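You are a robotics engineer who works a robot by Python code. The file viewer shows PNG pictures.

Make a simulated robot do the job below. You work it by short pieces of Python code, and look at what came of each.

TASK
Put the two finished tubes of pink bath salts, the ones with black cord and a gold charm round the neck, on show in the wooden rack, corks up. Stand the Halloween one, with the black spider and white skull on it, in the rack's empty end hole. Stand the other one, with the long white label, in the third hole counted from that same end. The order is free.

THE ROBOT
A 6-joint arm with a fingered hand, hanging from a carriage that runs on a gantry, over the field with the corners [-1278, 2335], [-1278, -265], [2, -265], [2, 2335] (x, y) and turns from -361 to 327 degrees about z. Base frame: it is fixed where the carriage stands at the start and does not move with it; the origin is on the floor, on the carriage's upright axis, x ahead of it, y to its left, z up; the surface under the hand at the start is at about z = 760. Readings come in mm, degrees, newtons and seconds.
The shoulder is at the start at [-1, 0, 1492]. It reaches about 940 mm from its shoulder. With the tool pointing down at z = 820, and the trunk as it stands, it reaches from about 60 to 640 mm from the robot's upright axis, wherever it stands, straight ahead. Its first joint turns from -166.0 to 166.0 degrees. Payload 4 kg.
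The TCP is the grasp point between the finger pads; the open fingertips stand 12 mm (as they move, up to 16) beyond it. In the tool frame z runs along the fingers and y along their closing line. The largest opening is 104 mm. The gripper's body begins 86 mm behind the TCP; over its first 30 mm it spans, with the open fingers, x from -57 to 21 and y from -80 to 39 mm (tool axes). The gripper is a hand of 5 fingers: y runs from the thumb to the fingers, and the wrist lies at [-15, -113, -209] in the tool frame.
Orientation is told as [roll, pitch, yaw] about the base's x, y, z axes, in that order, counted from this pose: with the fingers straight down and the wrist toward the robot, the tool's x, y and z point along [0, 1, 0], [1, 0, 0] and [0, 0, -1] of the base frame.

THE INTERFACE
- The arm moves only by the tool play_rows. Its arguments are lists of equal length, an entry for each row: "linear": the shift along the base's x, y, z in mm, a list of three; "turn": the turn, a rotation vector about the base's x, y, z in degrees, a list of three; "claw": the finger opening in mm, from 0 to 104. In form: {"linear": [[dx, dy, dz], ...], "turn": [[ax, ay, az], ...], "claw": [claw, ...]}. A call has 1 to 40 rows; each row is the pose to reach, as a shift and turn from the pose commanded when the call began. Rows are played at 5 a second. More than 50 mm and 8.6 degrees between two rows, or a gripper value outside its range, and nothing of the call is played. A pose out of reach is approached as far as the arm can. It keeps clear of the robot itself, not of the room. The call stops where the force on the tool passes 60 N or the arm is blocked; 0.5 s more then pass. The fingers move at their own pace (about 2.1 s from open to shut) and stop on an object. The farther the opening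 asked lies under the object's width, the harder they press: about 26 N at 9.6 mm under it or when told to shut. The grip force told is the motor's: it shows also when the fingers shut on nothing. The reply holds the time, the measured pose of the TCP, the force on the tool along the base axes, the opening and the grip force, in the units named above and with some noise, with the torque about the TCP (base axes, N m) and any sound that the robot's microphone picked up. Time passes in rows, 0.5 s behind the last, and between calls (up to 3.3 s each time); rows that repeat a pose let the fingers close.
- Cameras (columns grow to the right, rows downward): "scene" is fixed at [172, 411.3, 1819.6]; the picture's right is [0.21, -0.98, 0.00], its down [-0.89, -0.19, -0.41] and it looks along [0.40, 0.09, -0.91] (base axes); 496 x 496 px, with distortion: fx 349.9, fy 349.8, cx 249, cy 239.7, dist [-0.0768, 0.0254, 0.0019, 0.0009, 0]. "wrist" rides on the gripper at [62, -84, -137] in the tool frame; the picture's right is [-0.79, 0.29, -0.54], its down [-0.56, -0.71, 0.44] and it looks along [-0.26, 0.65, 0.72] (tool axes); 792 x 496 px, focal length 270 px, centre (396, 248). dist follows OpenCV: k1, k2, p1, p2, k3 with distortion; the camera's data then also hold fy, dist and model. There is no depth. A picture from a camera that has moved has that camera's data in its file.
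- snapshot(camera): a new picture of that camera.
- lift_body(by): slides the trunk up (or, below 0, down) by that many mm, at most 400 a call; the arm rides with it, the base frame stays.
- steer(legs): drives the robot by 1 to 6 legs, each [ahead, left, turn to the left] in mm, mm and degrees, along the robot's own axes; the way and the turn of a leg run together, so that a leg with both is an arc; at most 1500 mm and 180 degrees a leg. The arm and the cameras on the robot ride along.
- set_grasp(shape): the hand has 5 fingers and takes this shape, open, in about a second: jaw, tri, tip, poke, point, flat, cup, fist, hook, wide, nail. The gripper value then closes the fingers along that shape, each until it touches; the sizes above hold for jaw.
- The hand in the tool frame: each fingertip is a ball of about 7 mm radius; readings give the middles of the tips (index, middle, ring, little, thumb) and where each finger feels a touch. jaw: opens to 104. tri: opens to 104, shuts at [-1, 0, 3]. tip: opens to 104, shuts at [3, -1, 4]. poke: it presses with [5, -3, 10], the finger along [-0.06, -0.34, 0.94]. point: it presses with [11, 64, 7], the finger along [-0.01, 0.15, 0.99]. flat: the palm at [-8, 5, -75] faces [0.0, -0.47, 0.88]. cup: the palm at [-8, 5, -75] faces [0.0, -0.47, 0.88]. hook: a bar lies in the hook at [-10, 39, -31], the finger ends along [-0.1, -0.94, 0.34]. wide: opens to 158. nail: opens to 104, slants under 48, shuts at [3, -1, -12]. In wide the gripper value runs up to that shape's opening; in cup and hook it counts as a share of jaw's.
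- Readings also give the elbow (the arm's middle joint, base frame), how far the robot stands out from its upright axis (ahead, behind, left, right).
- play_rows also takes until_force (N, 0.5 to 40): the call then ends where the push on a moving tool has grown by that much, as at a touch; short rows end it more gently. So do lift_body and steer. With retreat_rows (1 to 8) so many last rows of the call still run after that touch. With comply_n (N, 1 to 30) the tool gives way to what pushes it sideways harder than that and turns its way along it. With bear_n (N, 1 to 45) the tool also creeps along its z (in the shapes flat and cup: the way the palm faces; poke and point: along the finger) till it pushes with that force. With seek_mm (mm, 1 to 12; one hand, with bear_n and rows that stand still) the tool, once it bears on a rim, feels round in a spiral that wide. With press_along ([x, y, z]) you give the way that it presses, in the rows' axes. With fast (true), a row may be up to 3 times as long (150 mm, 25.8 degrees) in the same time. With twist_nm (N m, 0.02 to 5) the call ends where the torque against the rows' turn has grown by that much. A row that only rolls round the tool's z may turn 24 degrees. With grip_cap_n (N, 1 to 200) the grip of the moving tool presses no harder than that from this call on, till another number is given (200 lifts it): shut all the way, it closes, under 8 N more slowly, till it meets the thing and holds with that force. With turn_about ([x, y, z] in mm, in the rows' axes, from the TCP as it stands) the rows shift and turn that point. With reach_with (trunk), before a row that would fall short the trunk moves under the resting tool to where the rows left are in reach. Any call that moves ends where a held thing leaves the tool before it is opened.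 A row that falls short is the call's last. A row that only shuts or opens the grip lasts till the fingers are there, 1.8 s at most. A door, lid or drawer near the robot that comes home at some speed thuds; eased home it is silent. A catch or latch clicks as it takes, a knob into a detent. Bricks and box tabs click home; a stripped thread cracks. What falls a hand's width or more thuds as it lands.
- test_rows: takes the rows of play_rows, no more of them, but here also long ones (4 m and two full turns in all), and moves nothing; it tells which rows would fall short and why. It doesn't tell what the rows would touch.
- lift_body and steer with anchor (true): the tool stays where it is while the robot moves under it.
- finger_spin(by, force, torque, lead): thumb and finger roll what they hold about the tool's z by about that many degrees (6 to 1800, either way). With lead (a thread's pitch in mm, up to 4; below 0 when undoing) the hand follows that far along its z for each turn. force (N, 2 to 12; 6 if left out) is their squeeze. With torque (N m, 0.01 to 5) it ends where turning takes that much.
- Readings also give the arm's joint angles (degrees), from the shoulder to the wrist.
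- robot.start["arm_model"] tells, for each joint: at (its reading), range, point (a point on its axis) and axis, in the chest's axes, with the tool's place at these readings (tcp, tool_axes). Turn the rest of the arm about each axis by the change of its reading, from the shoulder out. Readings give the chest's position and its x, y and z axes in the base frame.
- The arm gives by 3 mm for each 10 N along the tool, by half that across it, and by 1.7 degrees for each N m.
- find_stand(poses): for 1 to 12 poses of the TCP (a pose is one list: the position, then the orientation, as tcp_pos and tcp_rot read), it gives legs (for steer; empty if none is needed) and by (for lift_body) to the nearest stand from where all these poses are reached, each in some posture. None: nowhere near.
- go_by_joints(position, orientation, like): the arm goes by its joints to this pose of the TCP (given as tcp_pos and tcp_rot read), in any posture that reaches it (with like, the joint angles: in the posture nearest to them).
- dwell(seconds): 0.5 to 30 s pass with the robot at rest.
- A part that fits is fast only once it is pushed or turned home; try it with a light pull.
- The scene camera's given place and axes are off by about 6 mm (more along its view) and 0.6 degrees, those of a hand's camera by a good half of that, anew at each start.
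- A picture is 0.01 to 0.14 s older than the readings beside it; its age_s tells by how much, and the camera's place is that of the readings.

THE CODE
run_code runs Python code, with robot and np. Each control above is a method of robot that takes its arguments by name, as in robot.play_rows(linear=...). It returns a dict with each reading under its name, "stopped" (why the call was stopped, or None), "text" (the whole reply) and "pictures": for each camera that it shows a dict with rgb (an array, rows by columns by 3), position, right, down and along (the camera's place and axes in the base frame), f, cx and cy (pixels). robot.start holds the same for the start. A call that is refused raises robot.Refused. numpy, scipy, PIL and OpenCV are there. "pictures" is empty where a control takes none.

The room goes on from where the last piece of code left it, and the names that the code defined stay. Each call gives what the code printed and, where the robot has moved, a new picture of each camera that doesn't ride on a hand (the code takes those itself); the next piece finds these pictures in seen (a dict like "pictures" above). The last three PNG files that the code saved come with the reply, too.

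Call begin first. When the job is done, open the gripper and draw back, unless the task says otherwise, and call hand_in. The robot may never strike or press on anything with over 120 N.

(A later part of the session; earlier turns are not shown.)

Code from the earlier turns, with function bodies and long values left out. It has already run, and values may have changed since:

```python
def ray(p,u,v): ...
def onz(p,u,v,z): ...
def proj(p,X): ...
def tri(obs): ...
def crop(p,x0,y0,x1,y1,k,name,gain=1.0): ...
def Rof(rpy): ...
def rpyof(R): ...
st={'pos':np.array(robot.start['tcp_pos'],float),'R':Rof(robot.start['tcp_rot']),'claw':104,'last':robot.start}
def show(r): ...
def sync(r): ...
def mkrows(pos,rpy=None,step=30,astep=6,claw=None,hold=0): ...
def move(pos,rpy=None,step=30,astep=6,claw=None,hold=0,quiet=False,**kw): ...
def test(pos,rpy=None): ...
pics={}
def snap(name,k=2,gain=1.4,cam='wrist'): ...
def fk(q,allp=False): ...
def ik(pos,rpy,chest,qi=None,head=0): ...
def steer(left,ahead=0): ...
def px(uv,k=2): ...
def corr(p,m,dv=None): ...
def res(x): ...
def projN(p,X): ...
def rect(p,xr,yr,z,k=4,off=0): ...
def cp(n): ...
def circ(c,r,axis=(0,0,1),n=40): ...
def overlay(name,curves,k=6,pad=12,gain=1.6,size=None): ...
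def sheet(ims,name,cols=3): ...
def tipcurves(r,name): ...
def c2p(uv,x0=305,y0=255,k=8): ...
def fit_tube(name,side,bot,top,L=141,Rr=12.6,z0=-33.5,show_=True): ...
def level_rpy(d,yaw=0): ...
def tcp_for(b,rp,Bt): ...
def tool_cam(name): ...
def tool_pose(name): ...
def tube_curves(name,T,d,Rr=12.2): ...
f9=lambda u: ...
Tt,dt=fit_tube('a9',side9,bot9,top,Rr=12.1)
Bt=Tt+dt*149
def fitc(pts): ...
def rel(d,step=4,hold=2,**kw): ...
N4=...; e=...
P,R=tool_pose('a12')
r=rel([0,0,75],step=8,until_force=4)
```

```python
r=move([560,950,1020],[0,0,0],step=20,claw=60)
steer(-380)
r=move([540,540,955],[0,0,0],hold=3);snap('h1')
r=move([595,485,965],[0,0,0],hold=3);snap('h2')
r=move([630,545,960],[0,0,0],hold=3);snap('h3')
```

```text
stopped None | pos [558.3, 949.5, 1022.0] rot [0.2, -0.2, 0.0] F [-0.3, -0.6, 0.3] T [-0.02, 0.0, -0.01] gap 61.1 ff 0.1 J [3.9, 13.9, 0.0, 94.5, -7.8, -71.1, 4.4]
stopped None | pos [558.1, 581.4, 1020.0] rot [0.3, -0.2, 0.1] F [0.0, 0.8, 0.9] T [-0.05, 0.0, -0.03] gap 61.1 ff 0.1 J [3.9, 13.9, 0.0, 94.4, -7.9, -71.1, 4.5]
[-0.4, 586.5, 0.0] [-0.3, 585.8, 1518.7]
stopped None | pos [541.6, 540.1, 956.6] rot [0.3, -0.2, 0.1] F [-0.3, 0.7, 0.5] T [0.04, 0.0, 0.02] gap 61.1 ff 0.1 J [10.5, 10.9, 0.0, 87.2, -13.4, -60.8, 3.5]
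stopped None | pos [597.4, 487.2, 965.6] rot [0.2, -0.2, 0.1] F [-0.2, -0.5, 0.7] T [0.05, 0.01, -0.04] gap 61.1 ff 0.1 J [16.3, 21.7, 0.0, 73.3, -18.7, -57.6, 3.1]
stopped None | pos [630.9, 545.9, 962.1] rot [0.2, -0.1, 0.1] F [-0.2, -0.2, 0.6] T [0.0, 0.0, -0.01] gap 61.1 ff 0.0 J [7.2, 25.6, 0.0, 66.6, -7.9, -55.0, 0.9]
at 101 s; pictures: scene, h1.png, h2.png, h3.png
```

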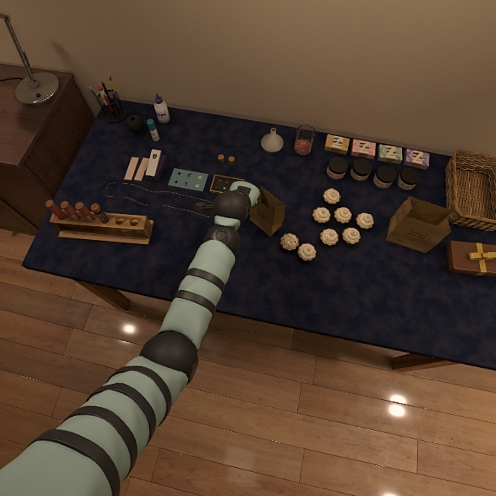

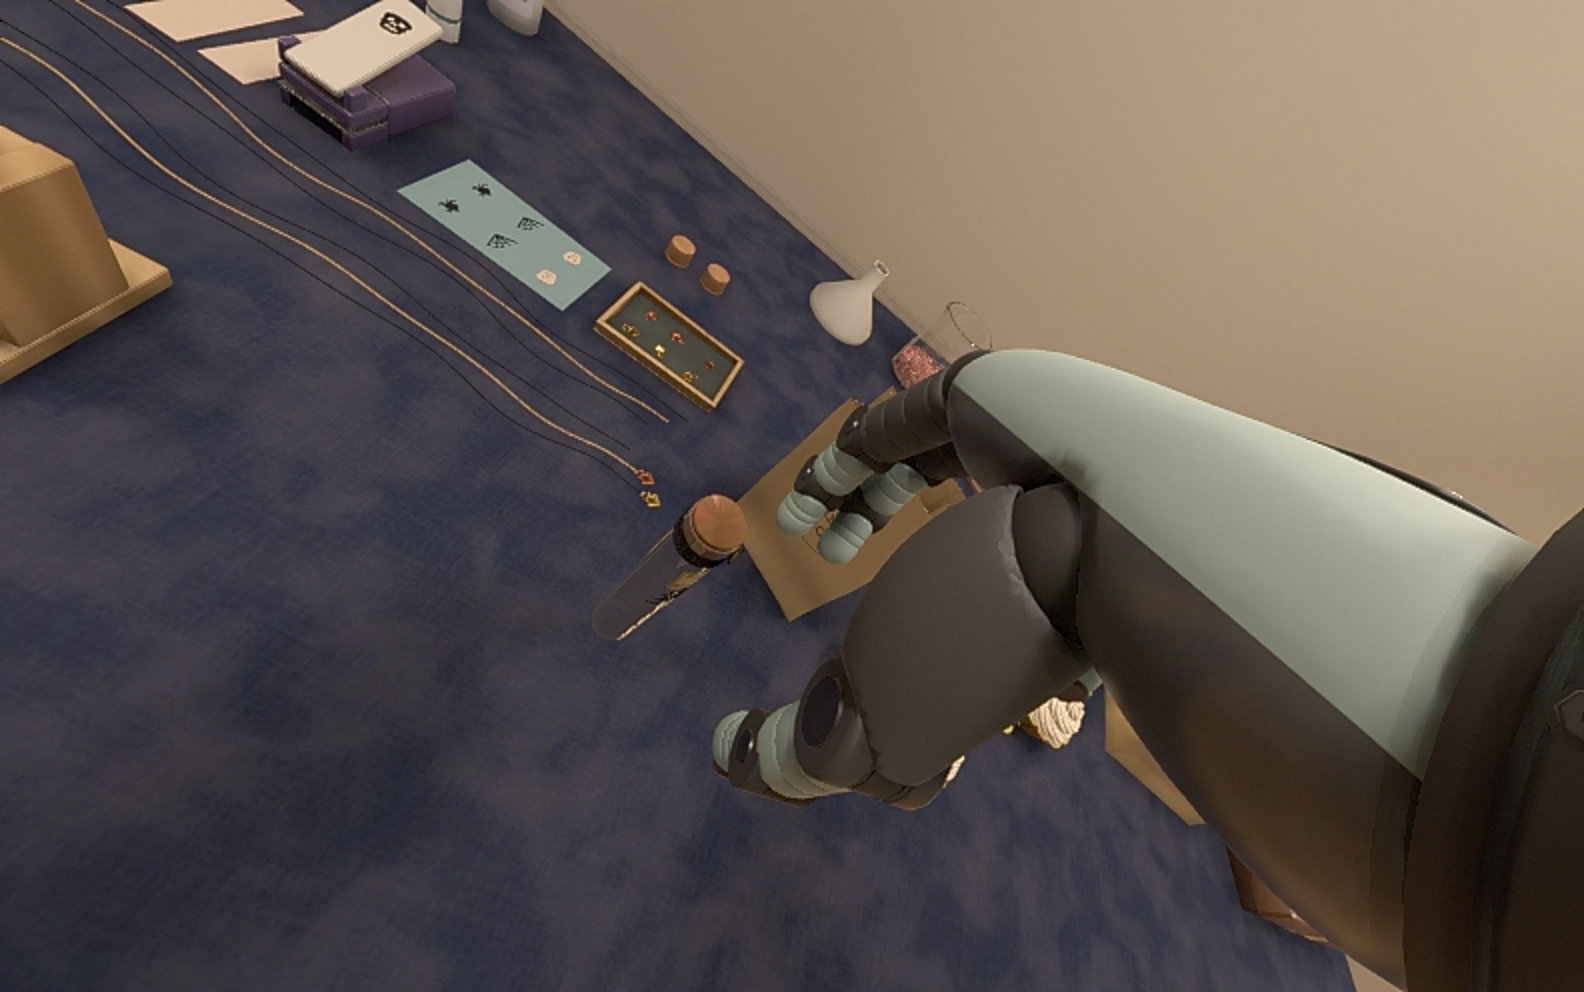

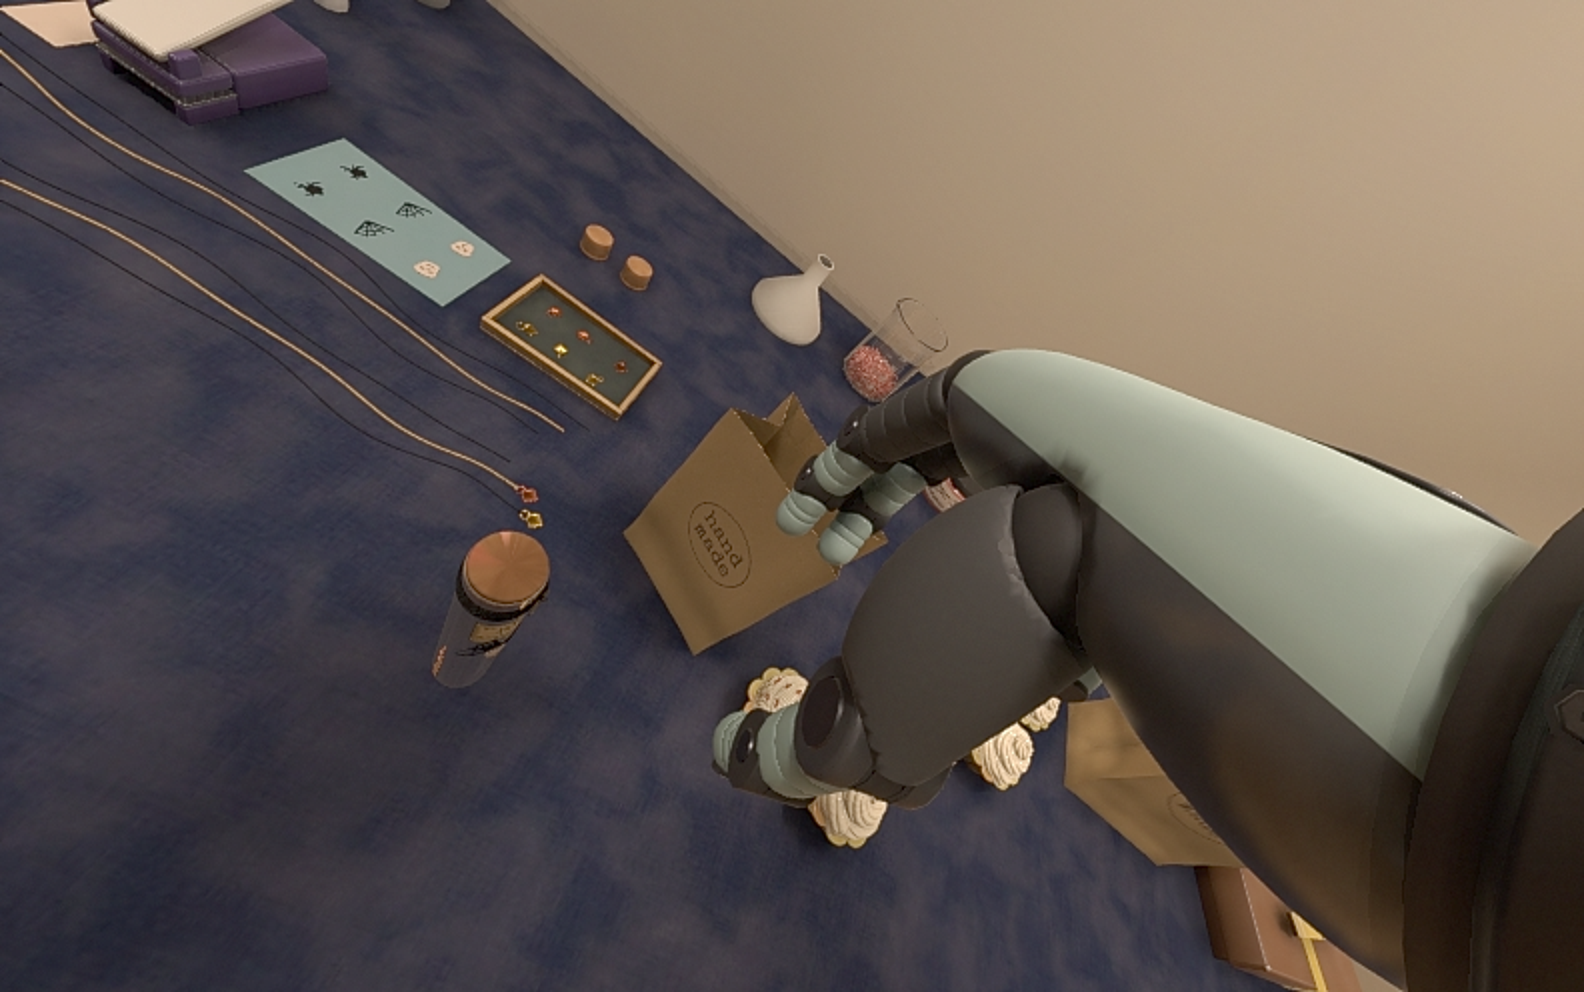

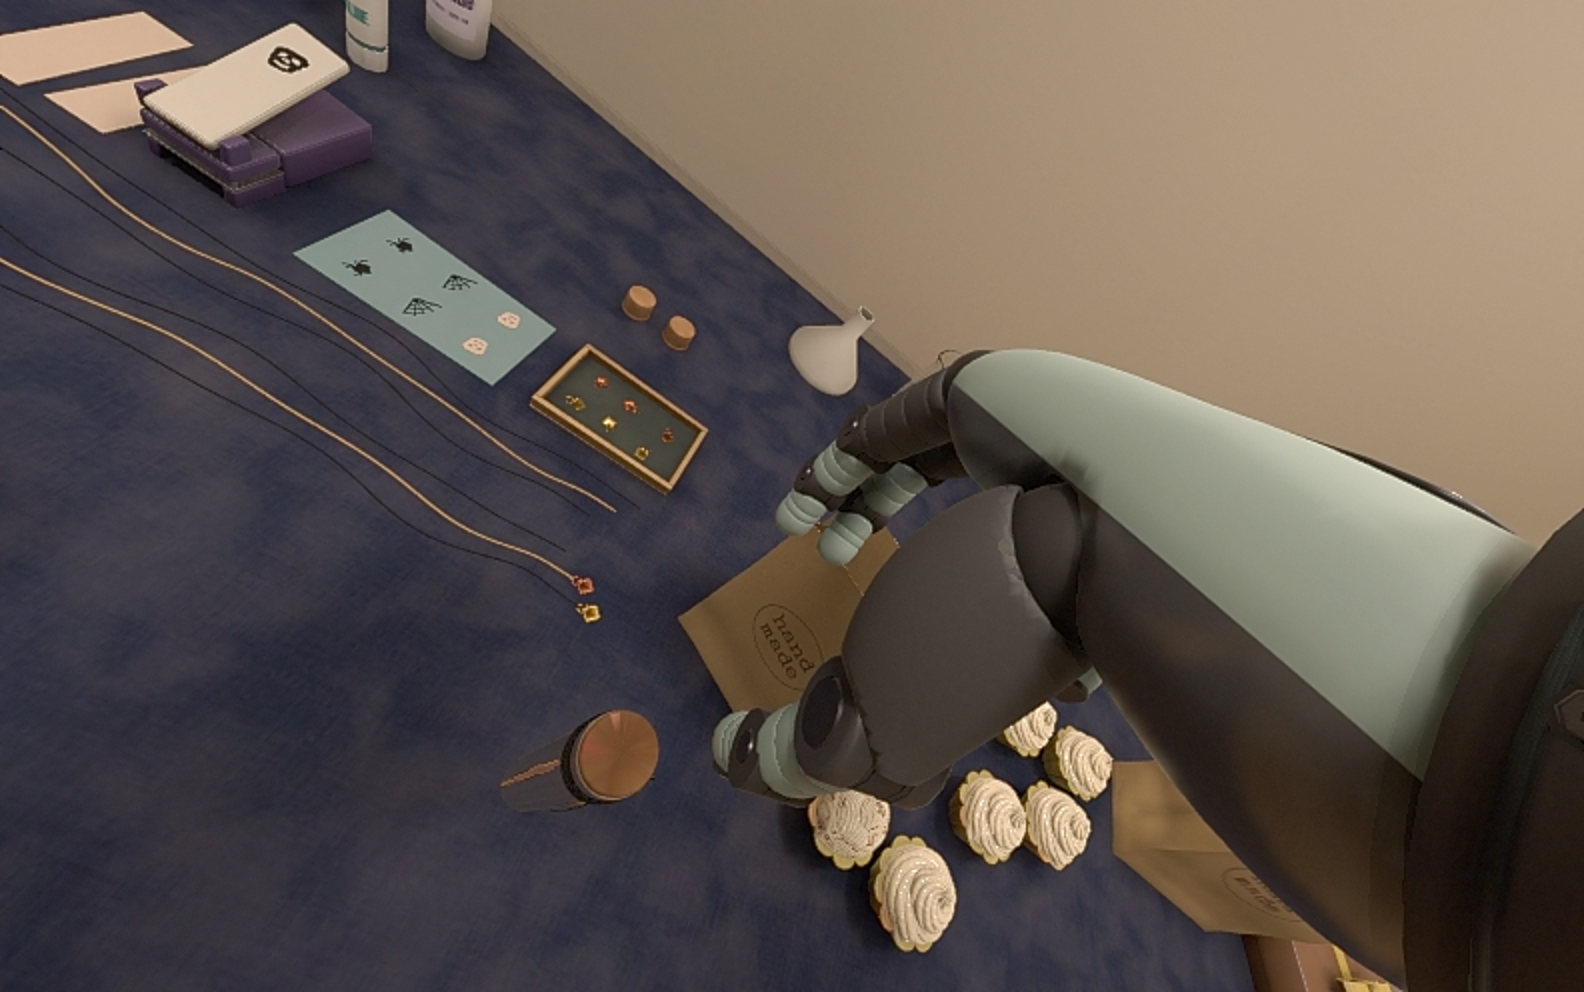

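```python
TH,e=tri([(cp('h1'),*px((719,523))),(cp('h2'),*px((508,567))),(cp('h3'),*px((618,755))),(cp('w3'),*px((571,465)))]);print(TH,e)
print('bag top corners',tri([(cp('h2'),*px((733,408))),(cp('w3'),*px((746,359))),(cp('a7'),*px((256,110)))]),tri([(cp('h2'),*px((838,575))),(cp('a7'),*px((334,263))),(cp('tri25'),*px((338,251)))]))
r=move([TH[0],TH[1]+.8,960],[0,0,0],hold=1)
r=move([TH[0],TH[1]+.8,927],[0,0,0],step=12,hold=3);snap('h4')
curH=[circ(TH,12.2),circ([TH[0],TH[1],768],12.3)]
sheet([overlay(n,curH,size=600) for n in ['h1','h2','h3','h4']],'ov.png',2)
print(tool_pose('h4')[0])
```

```text
[587.21 562.91 911.79] [0.8, 0.5, 0.3, 0.6]
bag top corners (array([712.03, 527.  , 908.89]), [0.8, 0.7, 1.0]) (array([661.17, 444.84, 910.06]), [0.9, 0.9, 0.4])
stopped None | pos [589.1, 563.6, 963.1] rot [0.1, 0.2, 0.0] F [0.2, -0.4, -0.5] T [0.01, -0.01, 0.01] gap 61.1 ff 0.1 J [5.4, 17.9, 0.0, 78.6, -6.4, -59.6, 1.4]
stopped None | pos [585.8, 564.3, 928.3] rot [0.1, 0.2, 0.0] F [0.3, -0.8, 0.5] T [0.01, -0.02, 0.0] gap 61.1 ff 0.1 J [5.3, 18.1, 0.0, 72.4, -5.4, -53.6, 0.3]
[587.22 564.35 929.01]
at 103 s; pictures: scene, h4.png, ov.png
```

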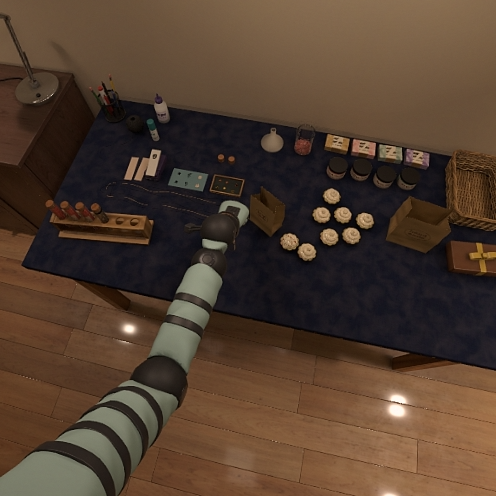

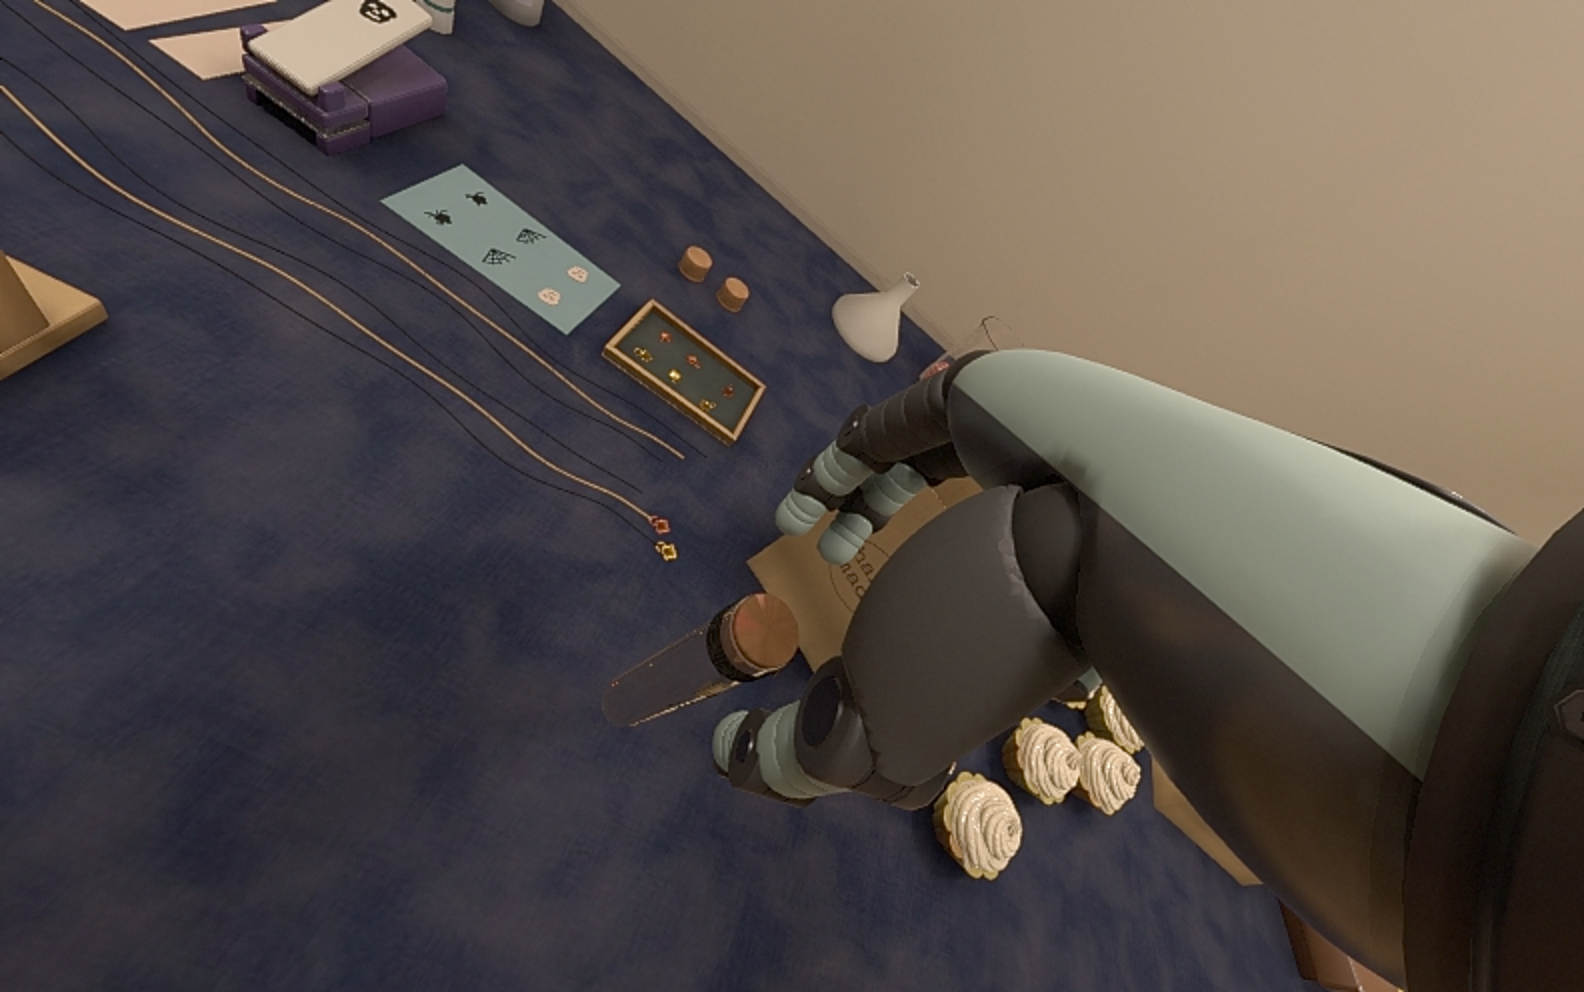

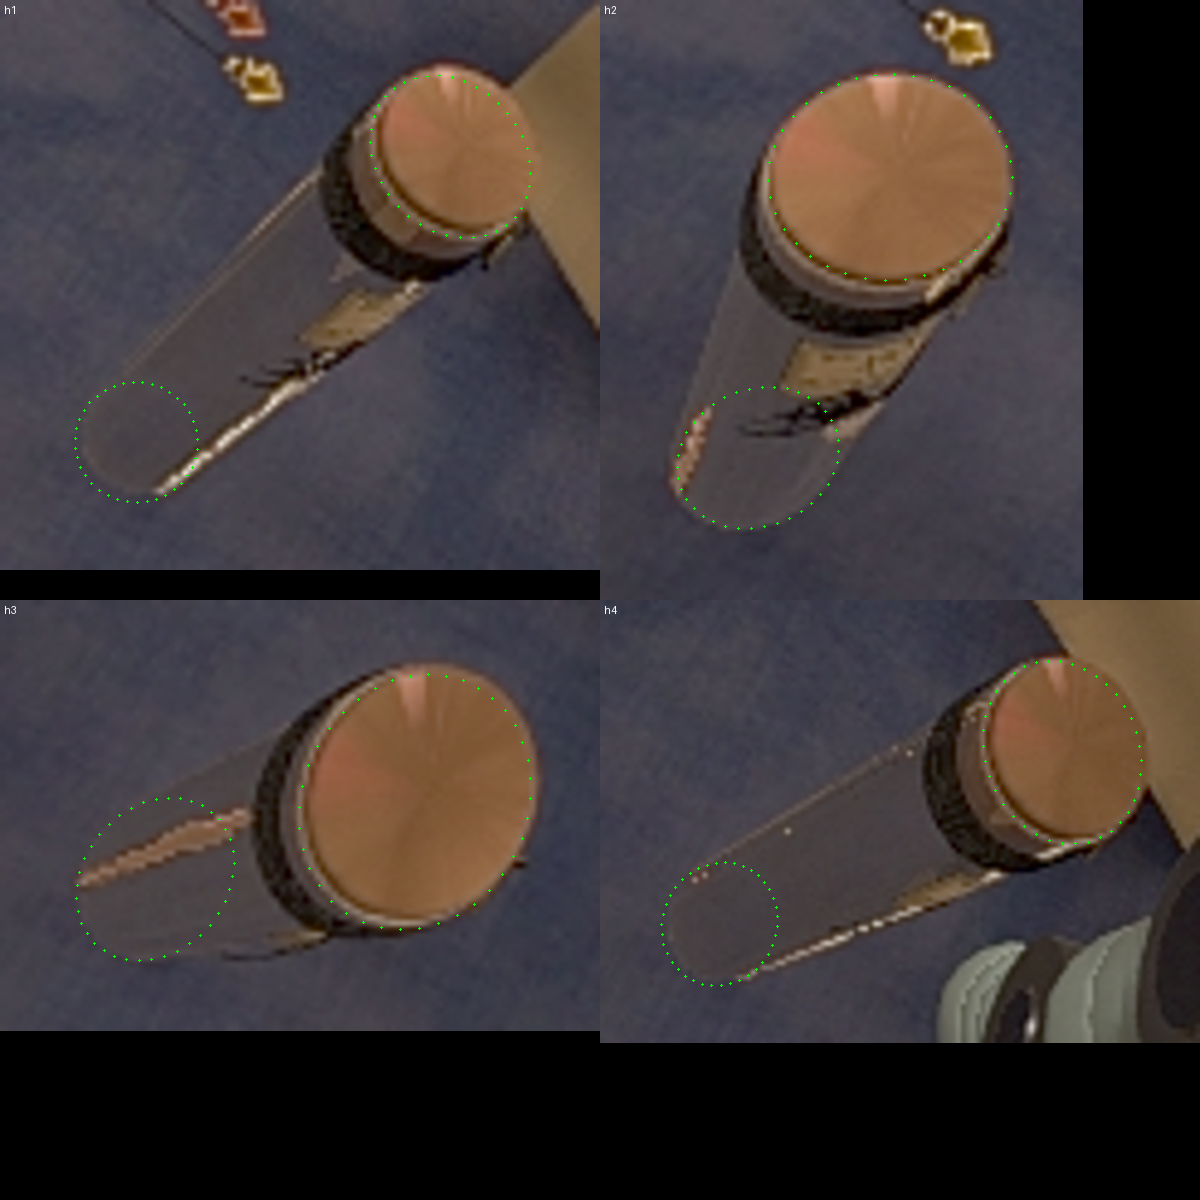

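```python
TH=np.array([587.9,563.0,912.]);curH=[circ(TH,12.2),circ([TH[0],TH[1],768],12.3)]
r=move([587.8,563.3,875],[0,0,0],step=8,hold=2,until_force=3)
r=move(st['pos'],claw=38,hold=4)
snap('h5')
P,R=tool_pose('h5');print(P,R.T@(TH-P))
overlay('h5',curH,size=1000,pad=20).save('ov.png')
```

```text
stopped None | pos [588.2, 563.3, 875.8] rot [0.1, 0.2, 0.0] F [-0.2, 0.9, 0.3] T [0.0, 0.02, 0.01] gap 61.1 ff 0.1 J [5.1, 20.3, 0.0, 59.4, -4.3, -43.0, -1.1]
stopped None | pos [588.1, 563.3, 875.8] rot [0.1, 0.2, 0.0] F [-0.4, 0.1, 0.8] T [0.0, -0.01, 0.0] gap 37.5 ff 0.1 J [5.1, 20.3, 0.0, 59.5, -4.3, -43.0, -1.1]
[588.26 563.3  876.27] [ -0.18  -0.47 -35.73]
at 108 s; pictures: scene, h5.png, ov.png
```

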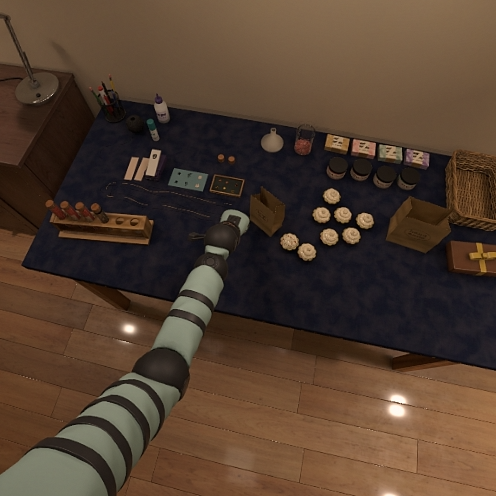

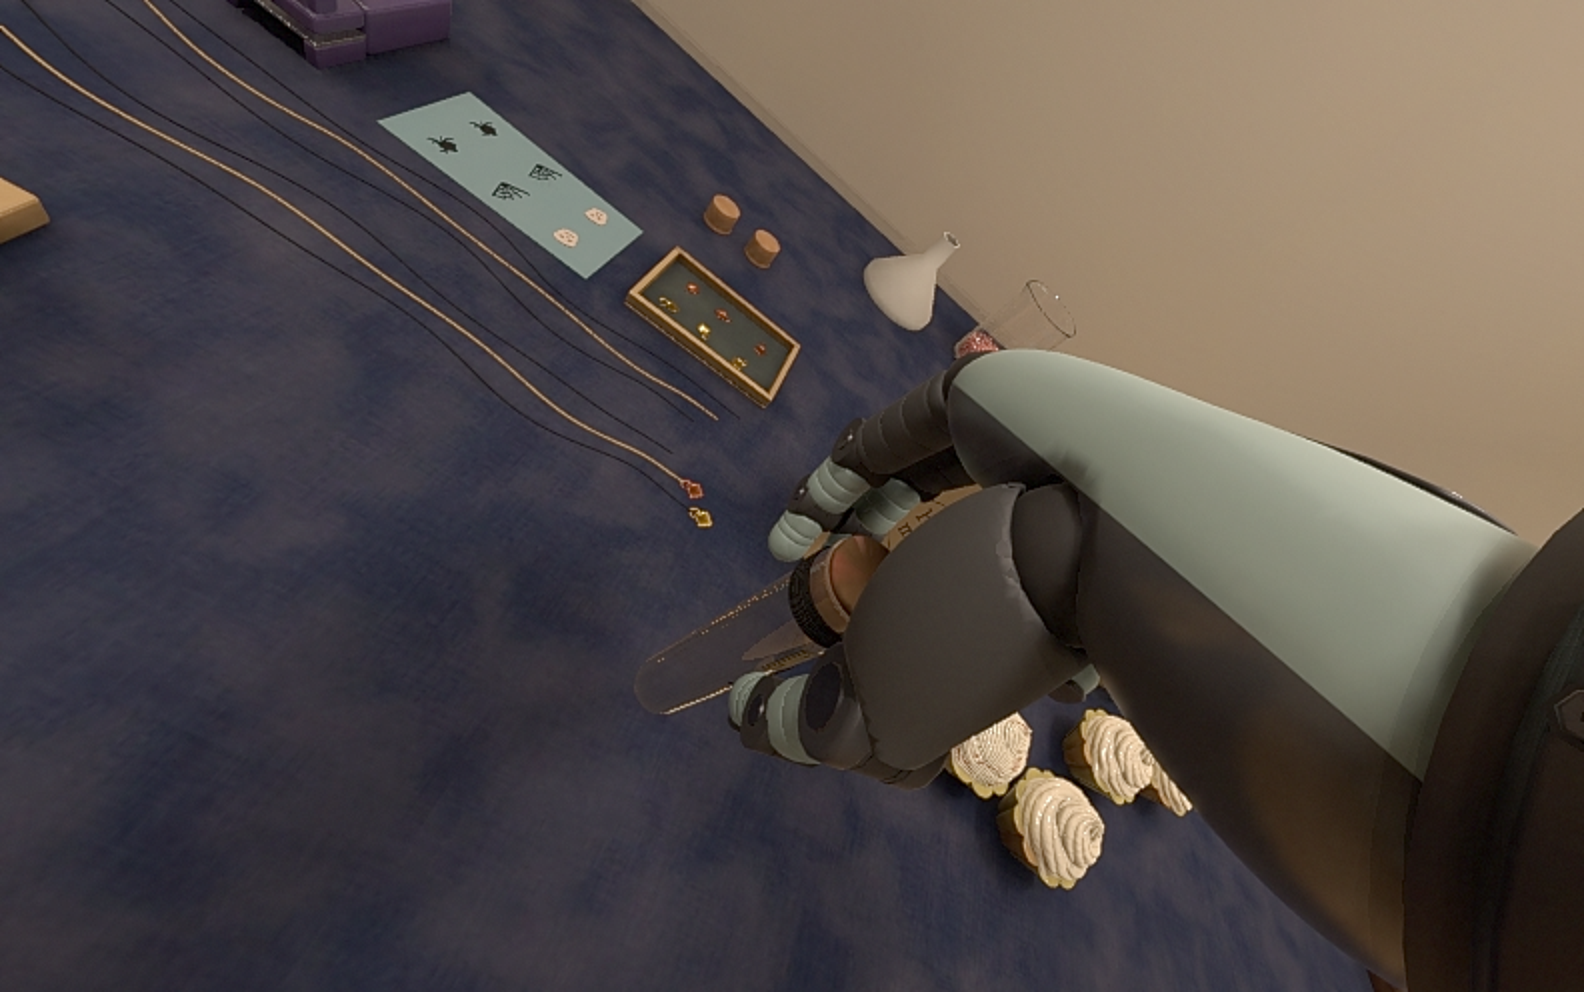

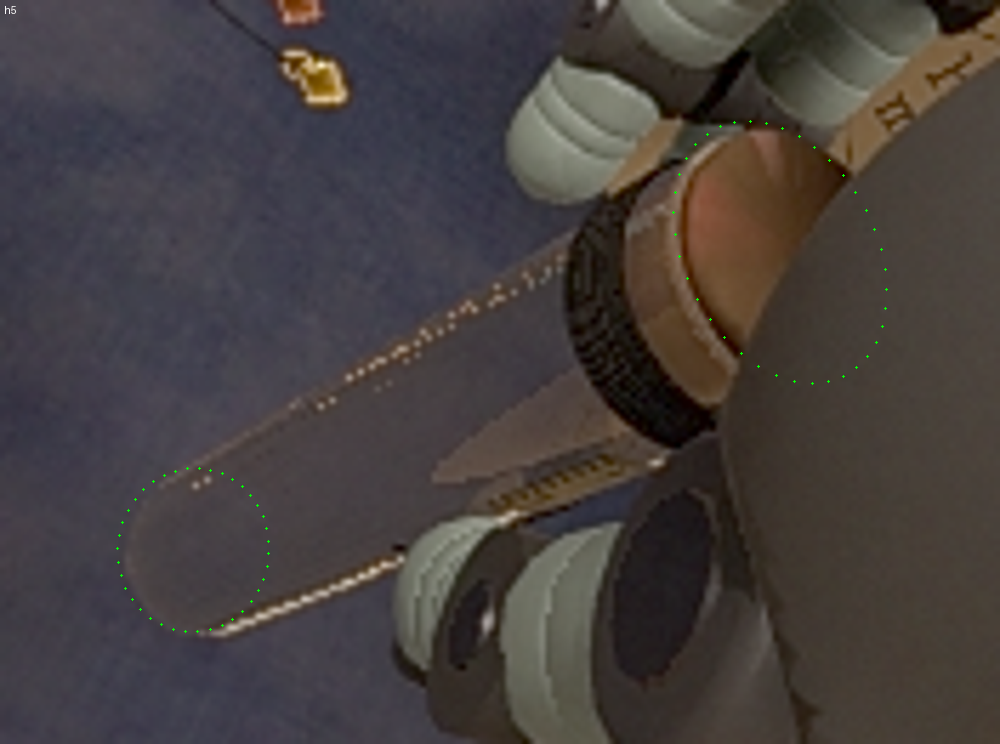

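```python
r=move(st['pos'],claw=0,hold=8,grip_cap_n=5)
r=move(st['pos'],claw=0,hold=4,grip_cap_n=14)
print(r['fingertips'],r.get('touch'))
if 12<r['finger_gap']<26:
    r=rel([0,0,25],step=8,hold=3)
snap('h6')
crop(pics['h6'],305,255,465,375,8,'c.png',1.8)
```

```text
stopped None | pos [588.1, 563.3, 875.7] rot [0.1, 0.2, 0.0] F [-0.4, -0.2, 0.0] T [0.03, 0.0, -0.05] gap 18.0 ff 4.8 J [5.1, 20.3, 0.0, 59.5, -4.3, -43.0, -1.1]
stopped None | pos [588.1, 563.3, 875.7] rot [0.1, 0.2, 0.0] F [0.4, 0.3, 0.7] T [-0.02, -0.01, -0.02] gap 16.9 ff 13.8 J [5.1, 20.3, 0.0, 59.5, -4.3, -43.0, -1.1]
[[7.4, 14.5, 3.9], [-10.0, 14.9, 2.5], [-27.3, -4.1, -65.8], [-43.1, -7.0, -71.1], [-0.6, -17.7, 2.8]] [[3.3, 9.6, 3.8], [-7.0, 11.7, 2.7], None, None, [-2.1, -13.6, 2.6]]
stopped None | pos [588.2, 563.3, 900.5] rot [0.1, 0.2, 0.0] F [-0.2, 0.3, 0.7] T [0.02, 0.02, -0.01] gap 16.9 ff 14.2 J [5.2, 19.1, 0.0, 65.8, -4.8, -48.1, -0.5]
at 113 s; pictures: scene, h6.png, c.png
```

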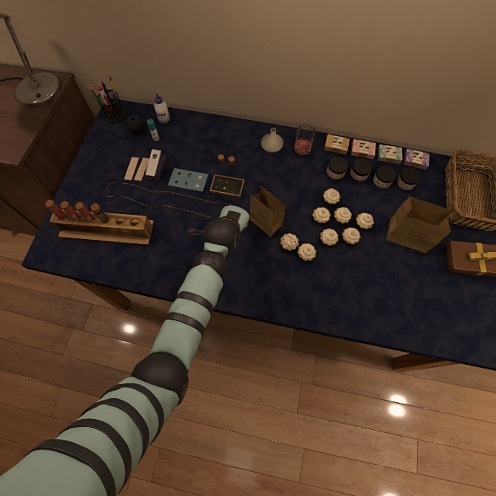

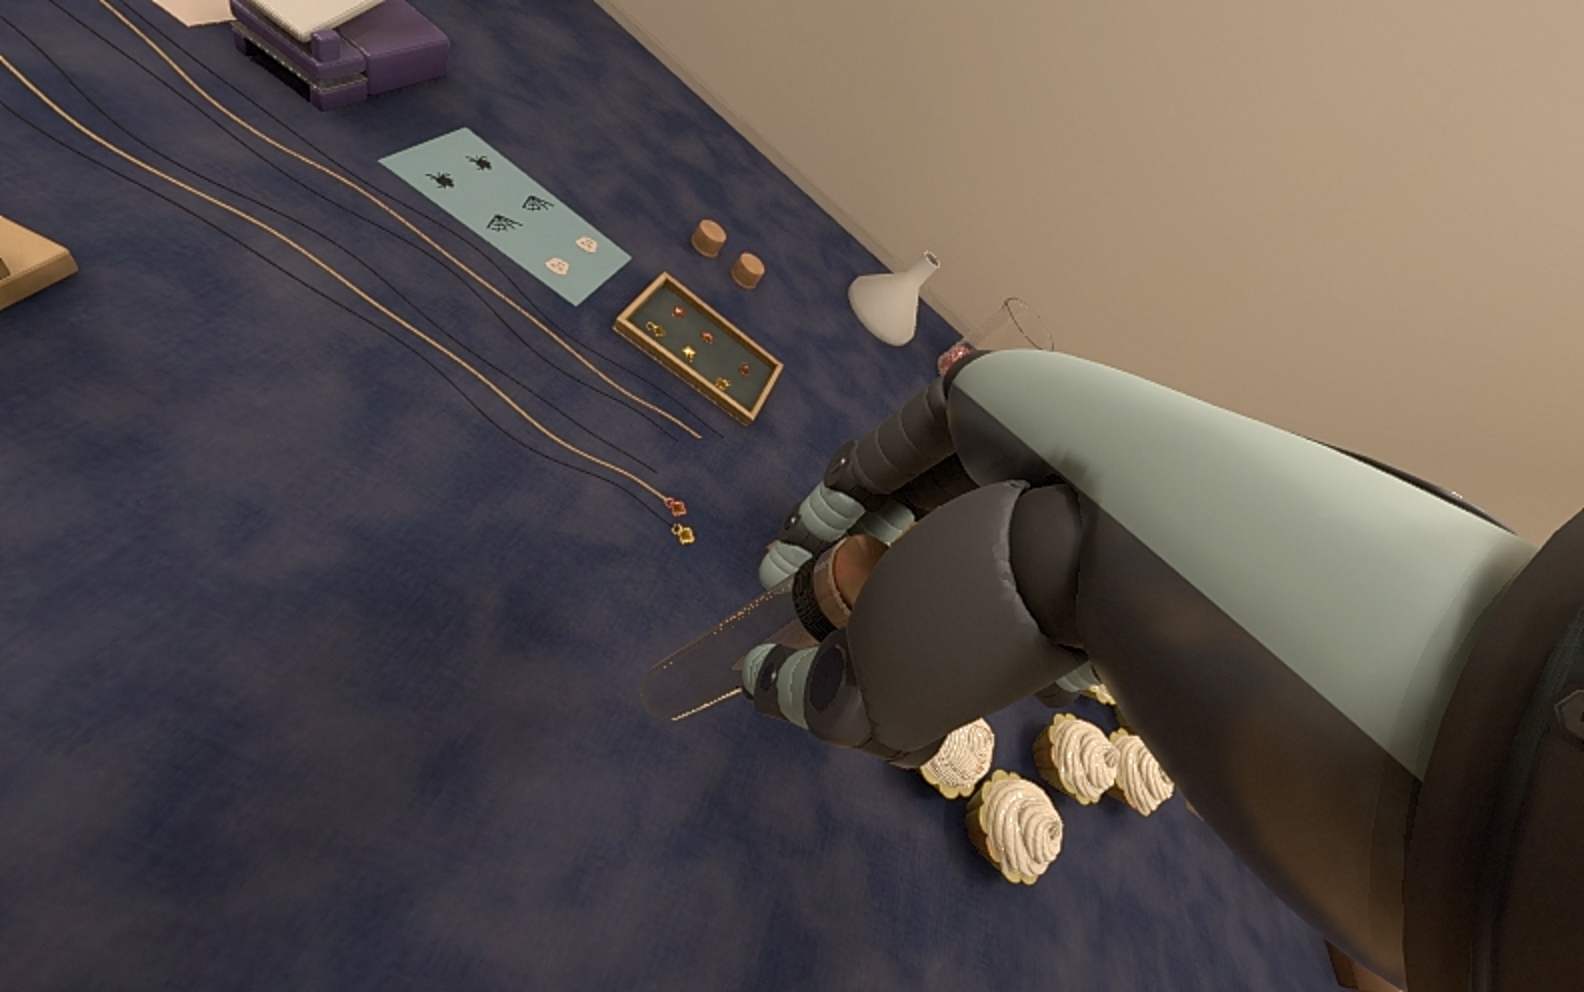

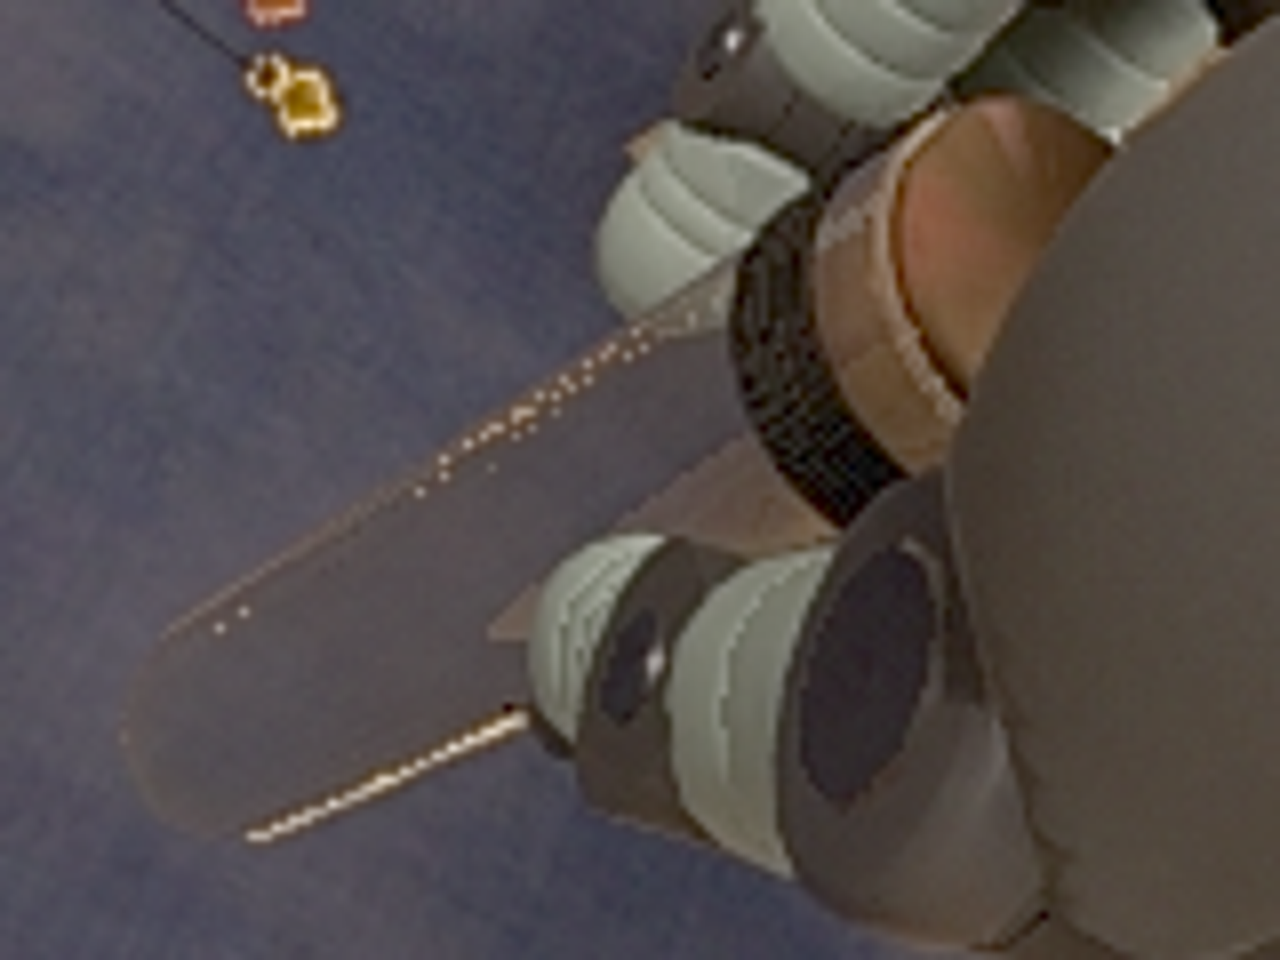

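```python
r=move([580,563,1010],[0,0,0],step=15)
steer(290)
r=move([582,878,985],[0,0,0],step=10,hold=3,until_force=3)
snap('h7')
crop(pics['h7'],305,255,465,375,8,'c.png',1.8)
```

```text
stopped None | pos [577.7, 564.1, 1009.9] rot [0.1, 0.2, 0.0] F [-0.2, -0.2, -1.0] T [0.0, 0.01, 0.0] gap 16.9 ff 13.7 J [6.0, 17.1, 0.0, 88.2, -9.9, -68.3, 4.5]
stopped None | pos [580.1, 846.8, 1011.2] rot [0.2, 0.2, -0.2] F [0.3, 0.0, -0.8] T [-0.02, 0.0, -0.02] gap 17.1 ff 14.3 J [6.0, 17.2, 0.0, 88.2, -10.0, -68.4, 4.5]
[-2.4, 868.9, -0.3] [-1.0, 870.7, 1518.1]
stopped None | pos [582.3, 878.4, 983.6] rot [0.2, 0.2, -0.2] F [0.2, 0.6, 0.2] T [0.0, -0.03, 0.02] gap 17.2 ff 13.6 J [1.0, 16.8, 0.0, 84.0, -1.5, -64.0, 0.6]
at 120 s; pictures: scene, h7.png, c.png
```

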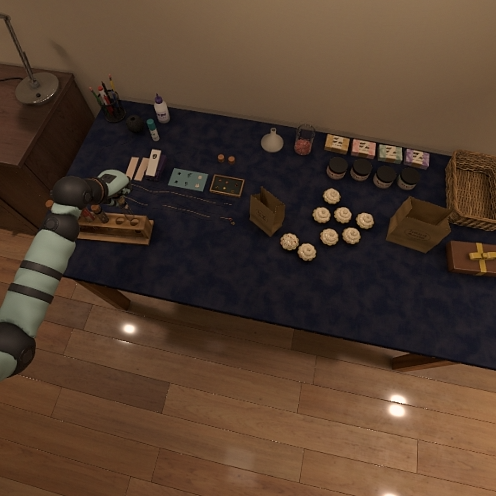

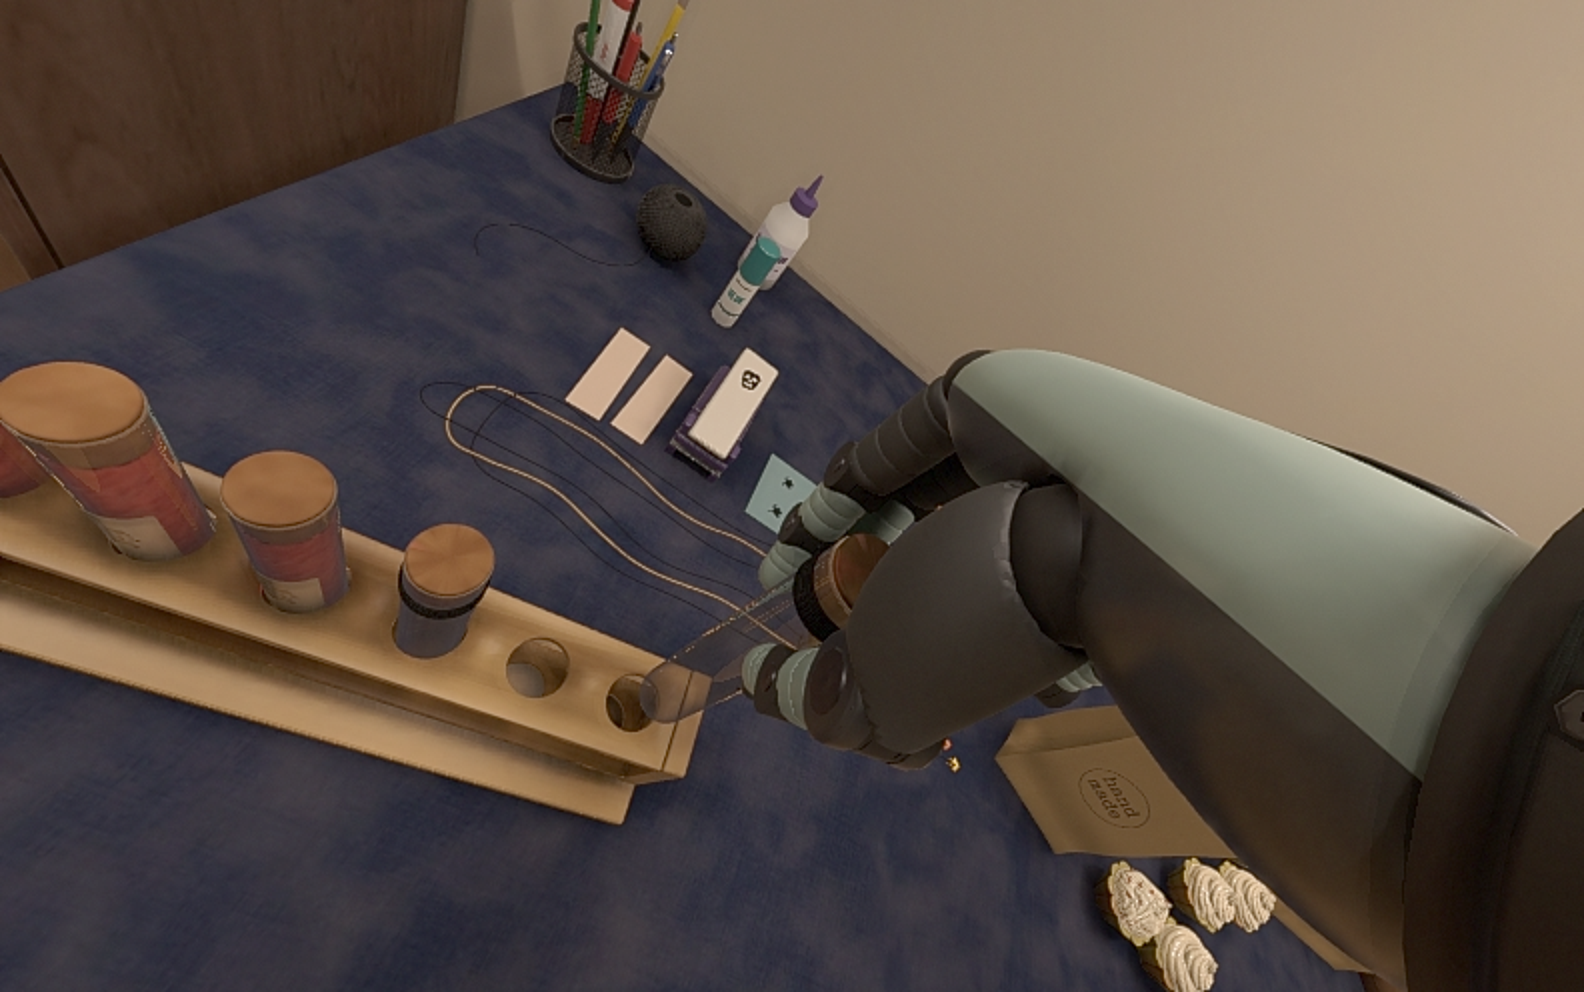

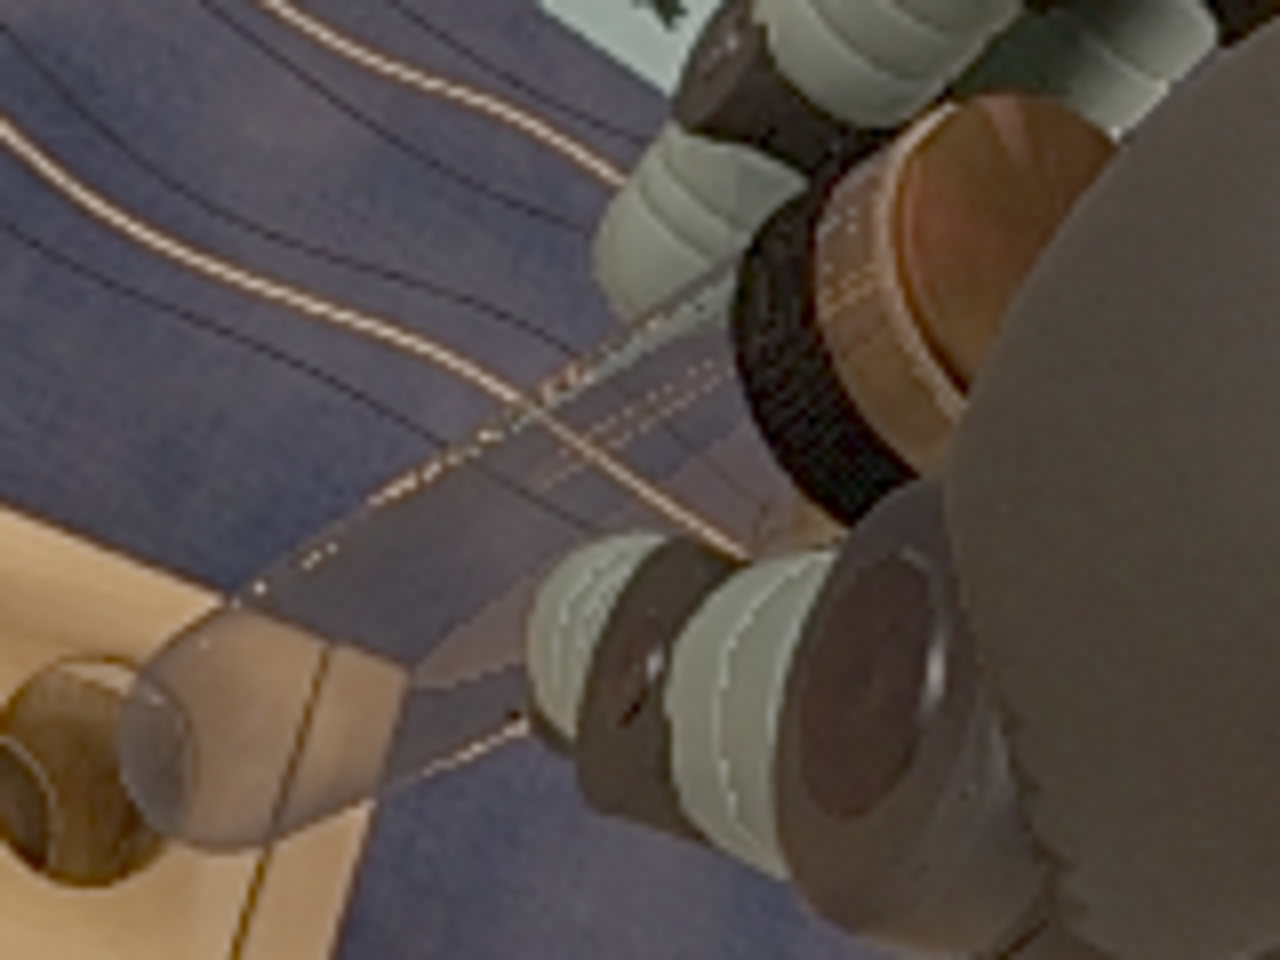

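```python
sideH=[c2p(u) for u in [(222,600),(370,497),(530,400),(650,318),(290,836),(375,800),(450,766),(520,728)]]
botH=[c2p(u) for u in [(120,740),(130,690),(130,790),(165,833),(220,852)]]
topH=[c2p(u) for u in [(893,250),(902,170),(945,110),(1000,94),(1060,108),(1105,140),(915,325),(962,395)]]
Tt,dt=fit_tube('h7',sideH,botH,topH,L=143,Rr=12.1,z0=-36.5)
Bt=Tt+dt*151
rp=level_rpy(dt,0);print(rp)
H1n=np.array([579.0,875.9])
r=move(tcp_for([*H1n,862],rp,Bt),rp,step=5,hold=1)
r=move(tcp_for([*H1n,849],rp,Bt),rp,step=5,hold=3,until_force=3)
snap('h8')
crop(pics['h8'],285,285,405,385,10,'c.png',1.6)
P,R=tool_pose('h8');print('tcp',P,'bottom',P+R@Bt,'dir',R@dt*100)
overlay('h8',[circ(P+R@(Tt+dt*143),12.1,R@dt),circ([*H1n,839],13.6)],size=900,pad=25).save('ov.png')
```

```text
top [ -0.85  -1.23 -37.85] dir [-3.13 -1.55 99.94] bottom [ -5.58  -3.57 113.05] res [ 1.1  1.3 -1.  -0.9  0.6  1.   0.8 -0.5 -0.1 -0.   0.1 -0.1 -0.3  0.3 -0.4 -0.2  0.2  0.7  0.3  0.5  0.3 -1.3 -1.6 -0.9]
[ 1.79 -0.89 -0.01]
stopped None | pos [579.9, 878.7, 975.1] rot [1.7, -0.9, -0.3] F [-0.7, 0.7, -0.9] T [0.01, 0.05, -0.01] gap 17.2 ff 14.0 J [2.5, 15.8, 0.0, 83.3, -5.9, -61.2, 4.3]
stopped None | pos [580.8, 879.7, 962.5] rot [1.7, -0.9, -0.3] F [0.2, 0.6, 0.3] T [0.0, 0.0, 0.01] gap 17.2 ff 13.8 J [2.2, 15.9, 0.0, 80.9, -5.2, -58.8, 3.8]
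tcp [580.46 878.61 962.44] bottom [578.6  876.42 849.23] dir [ -0.03  -0.14 -99.99]
at 122 s; pictures: scene, h8.png, c.png, ov.png
```

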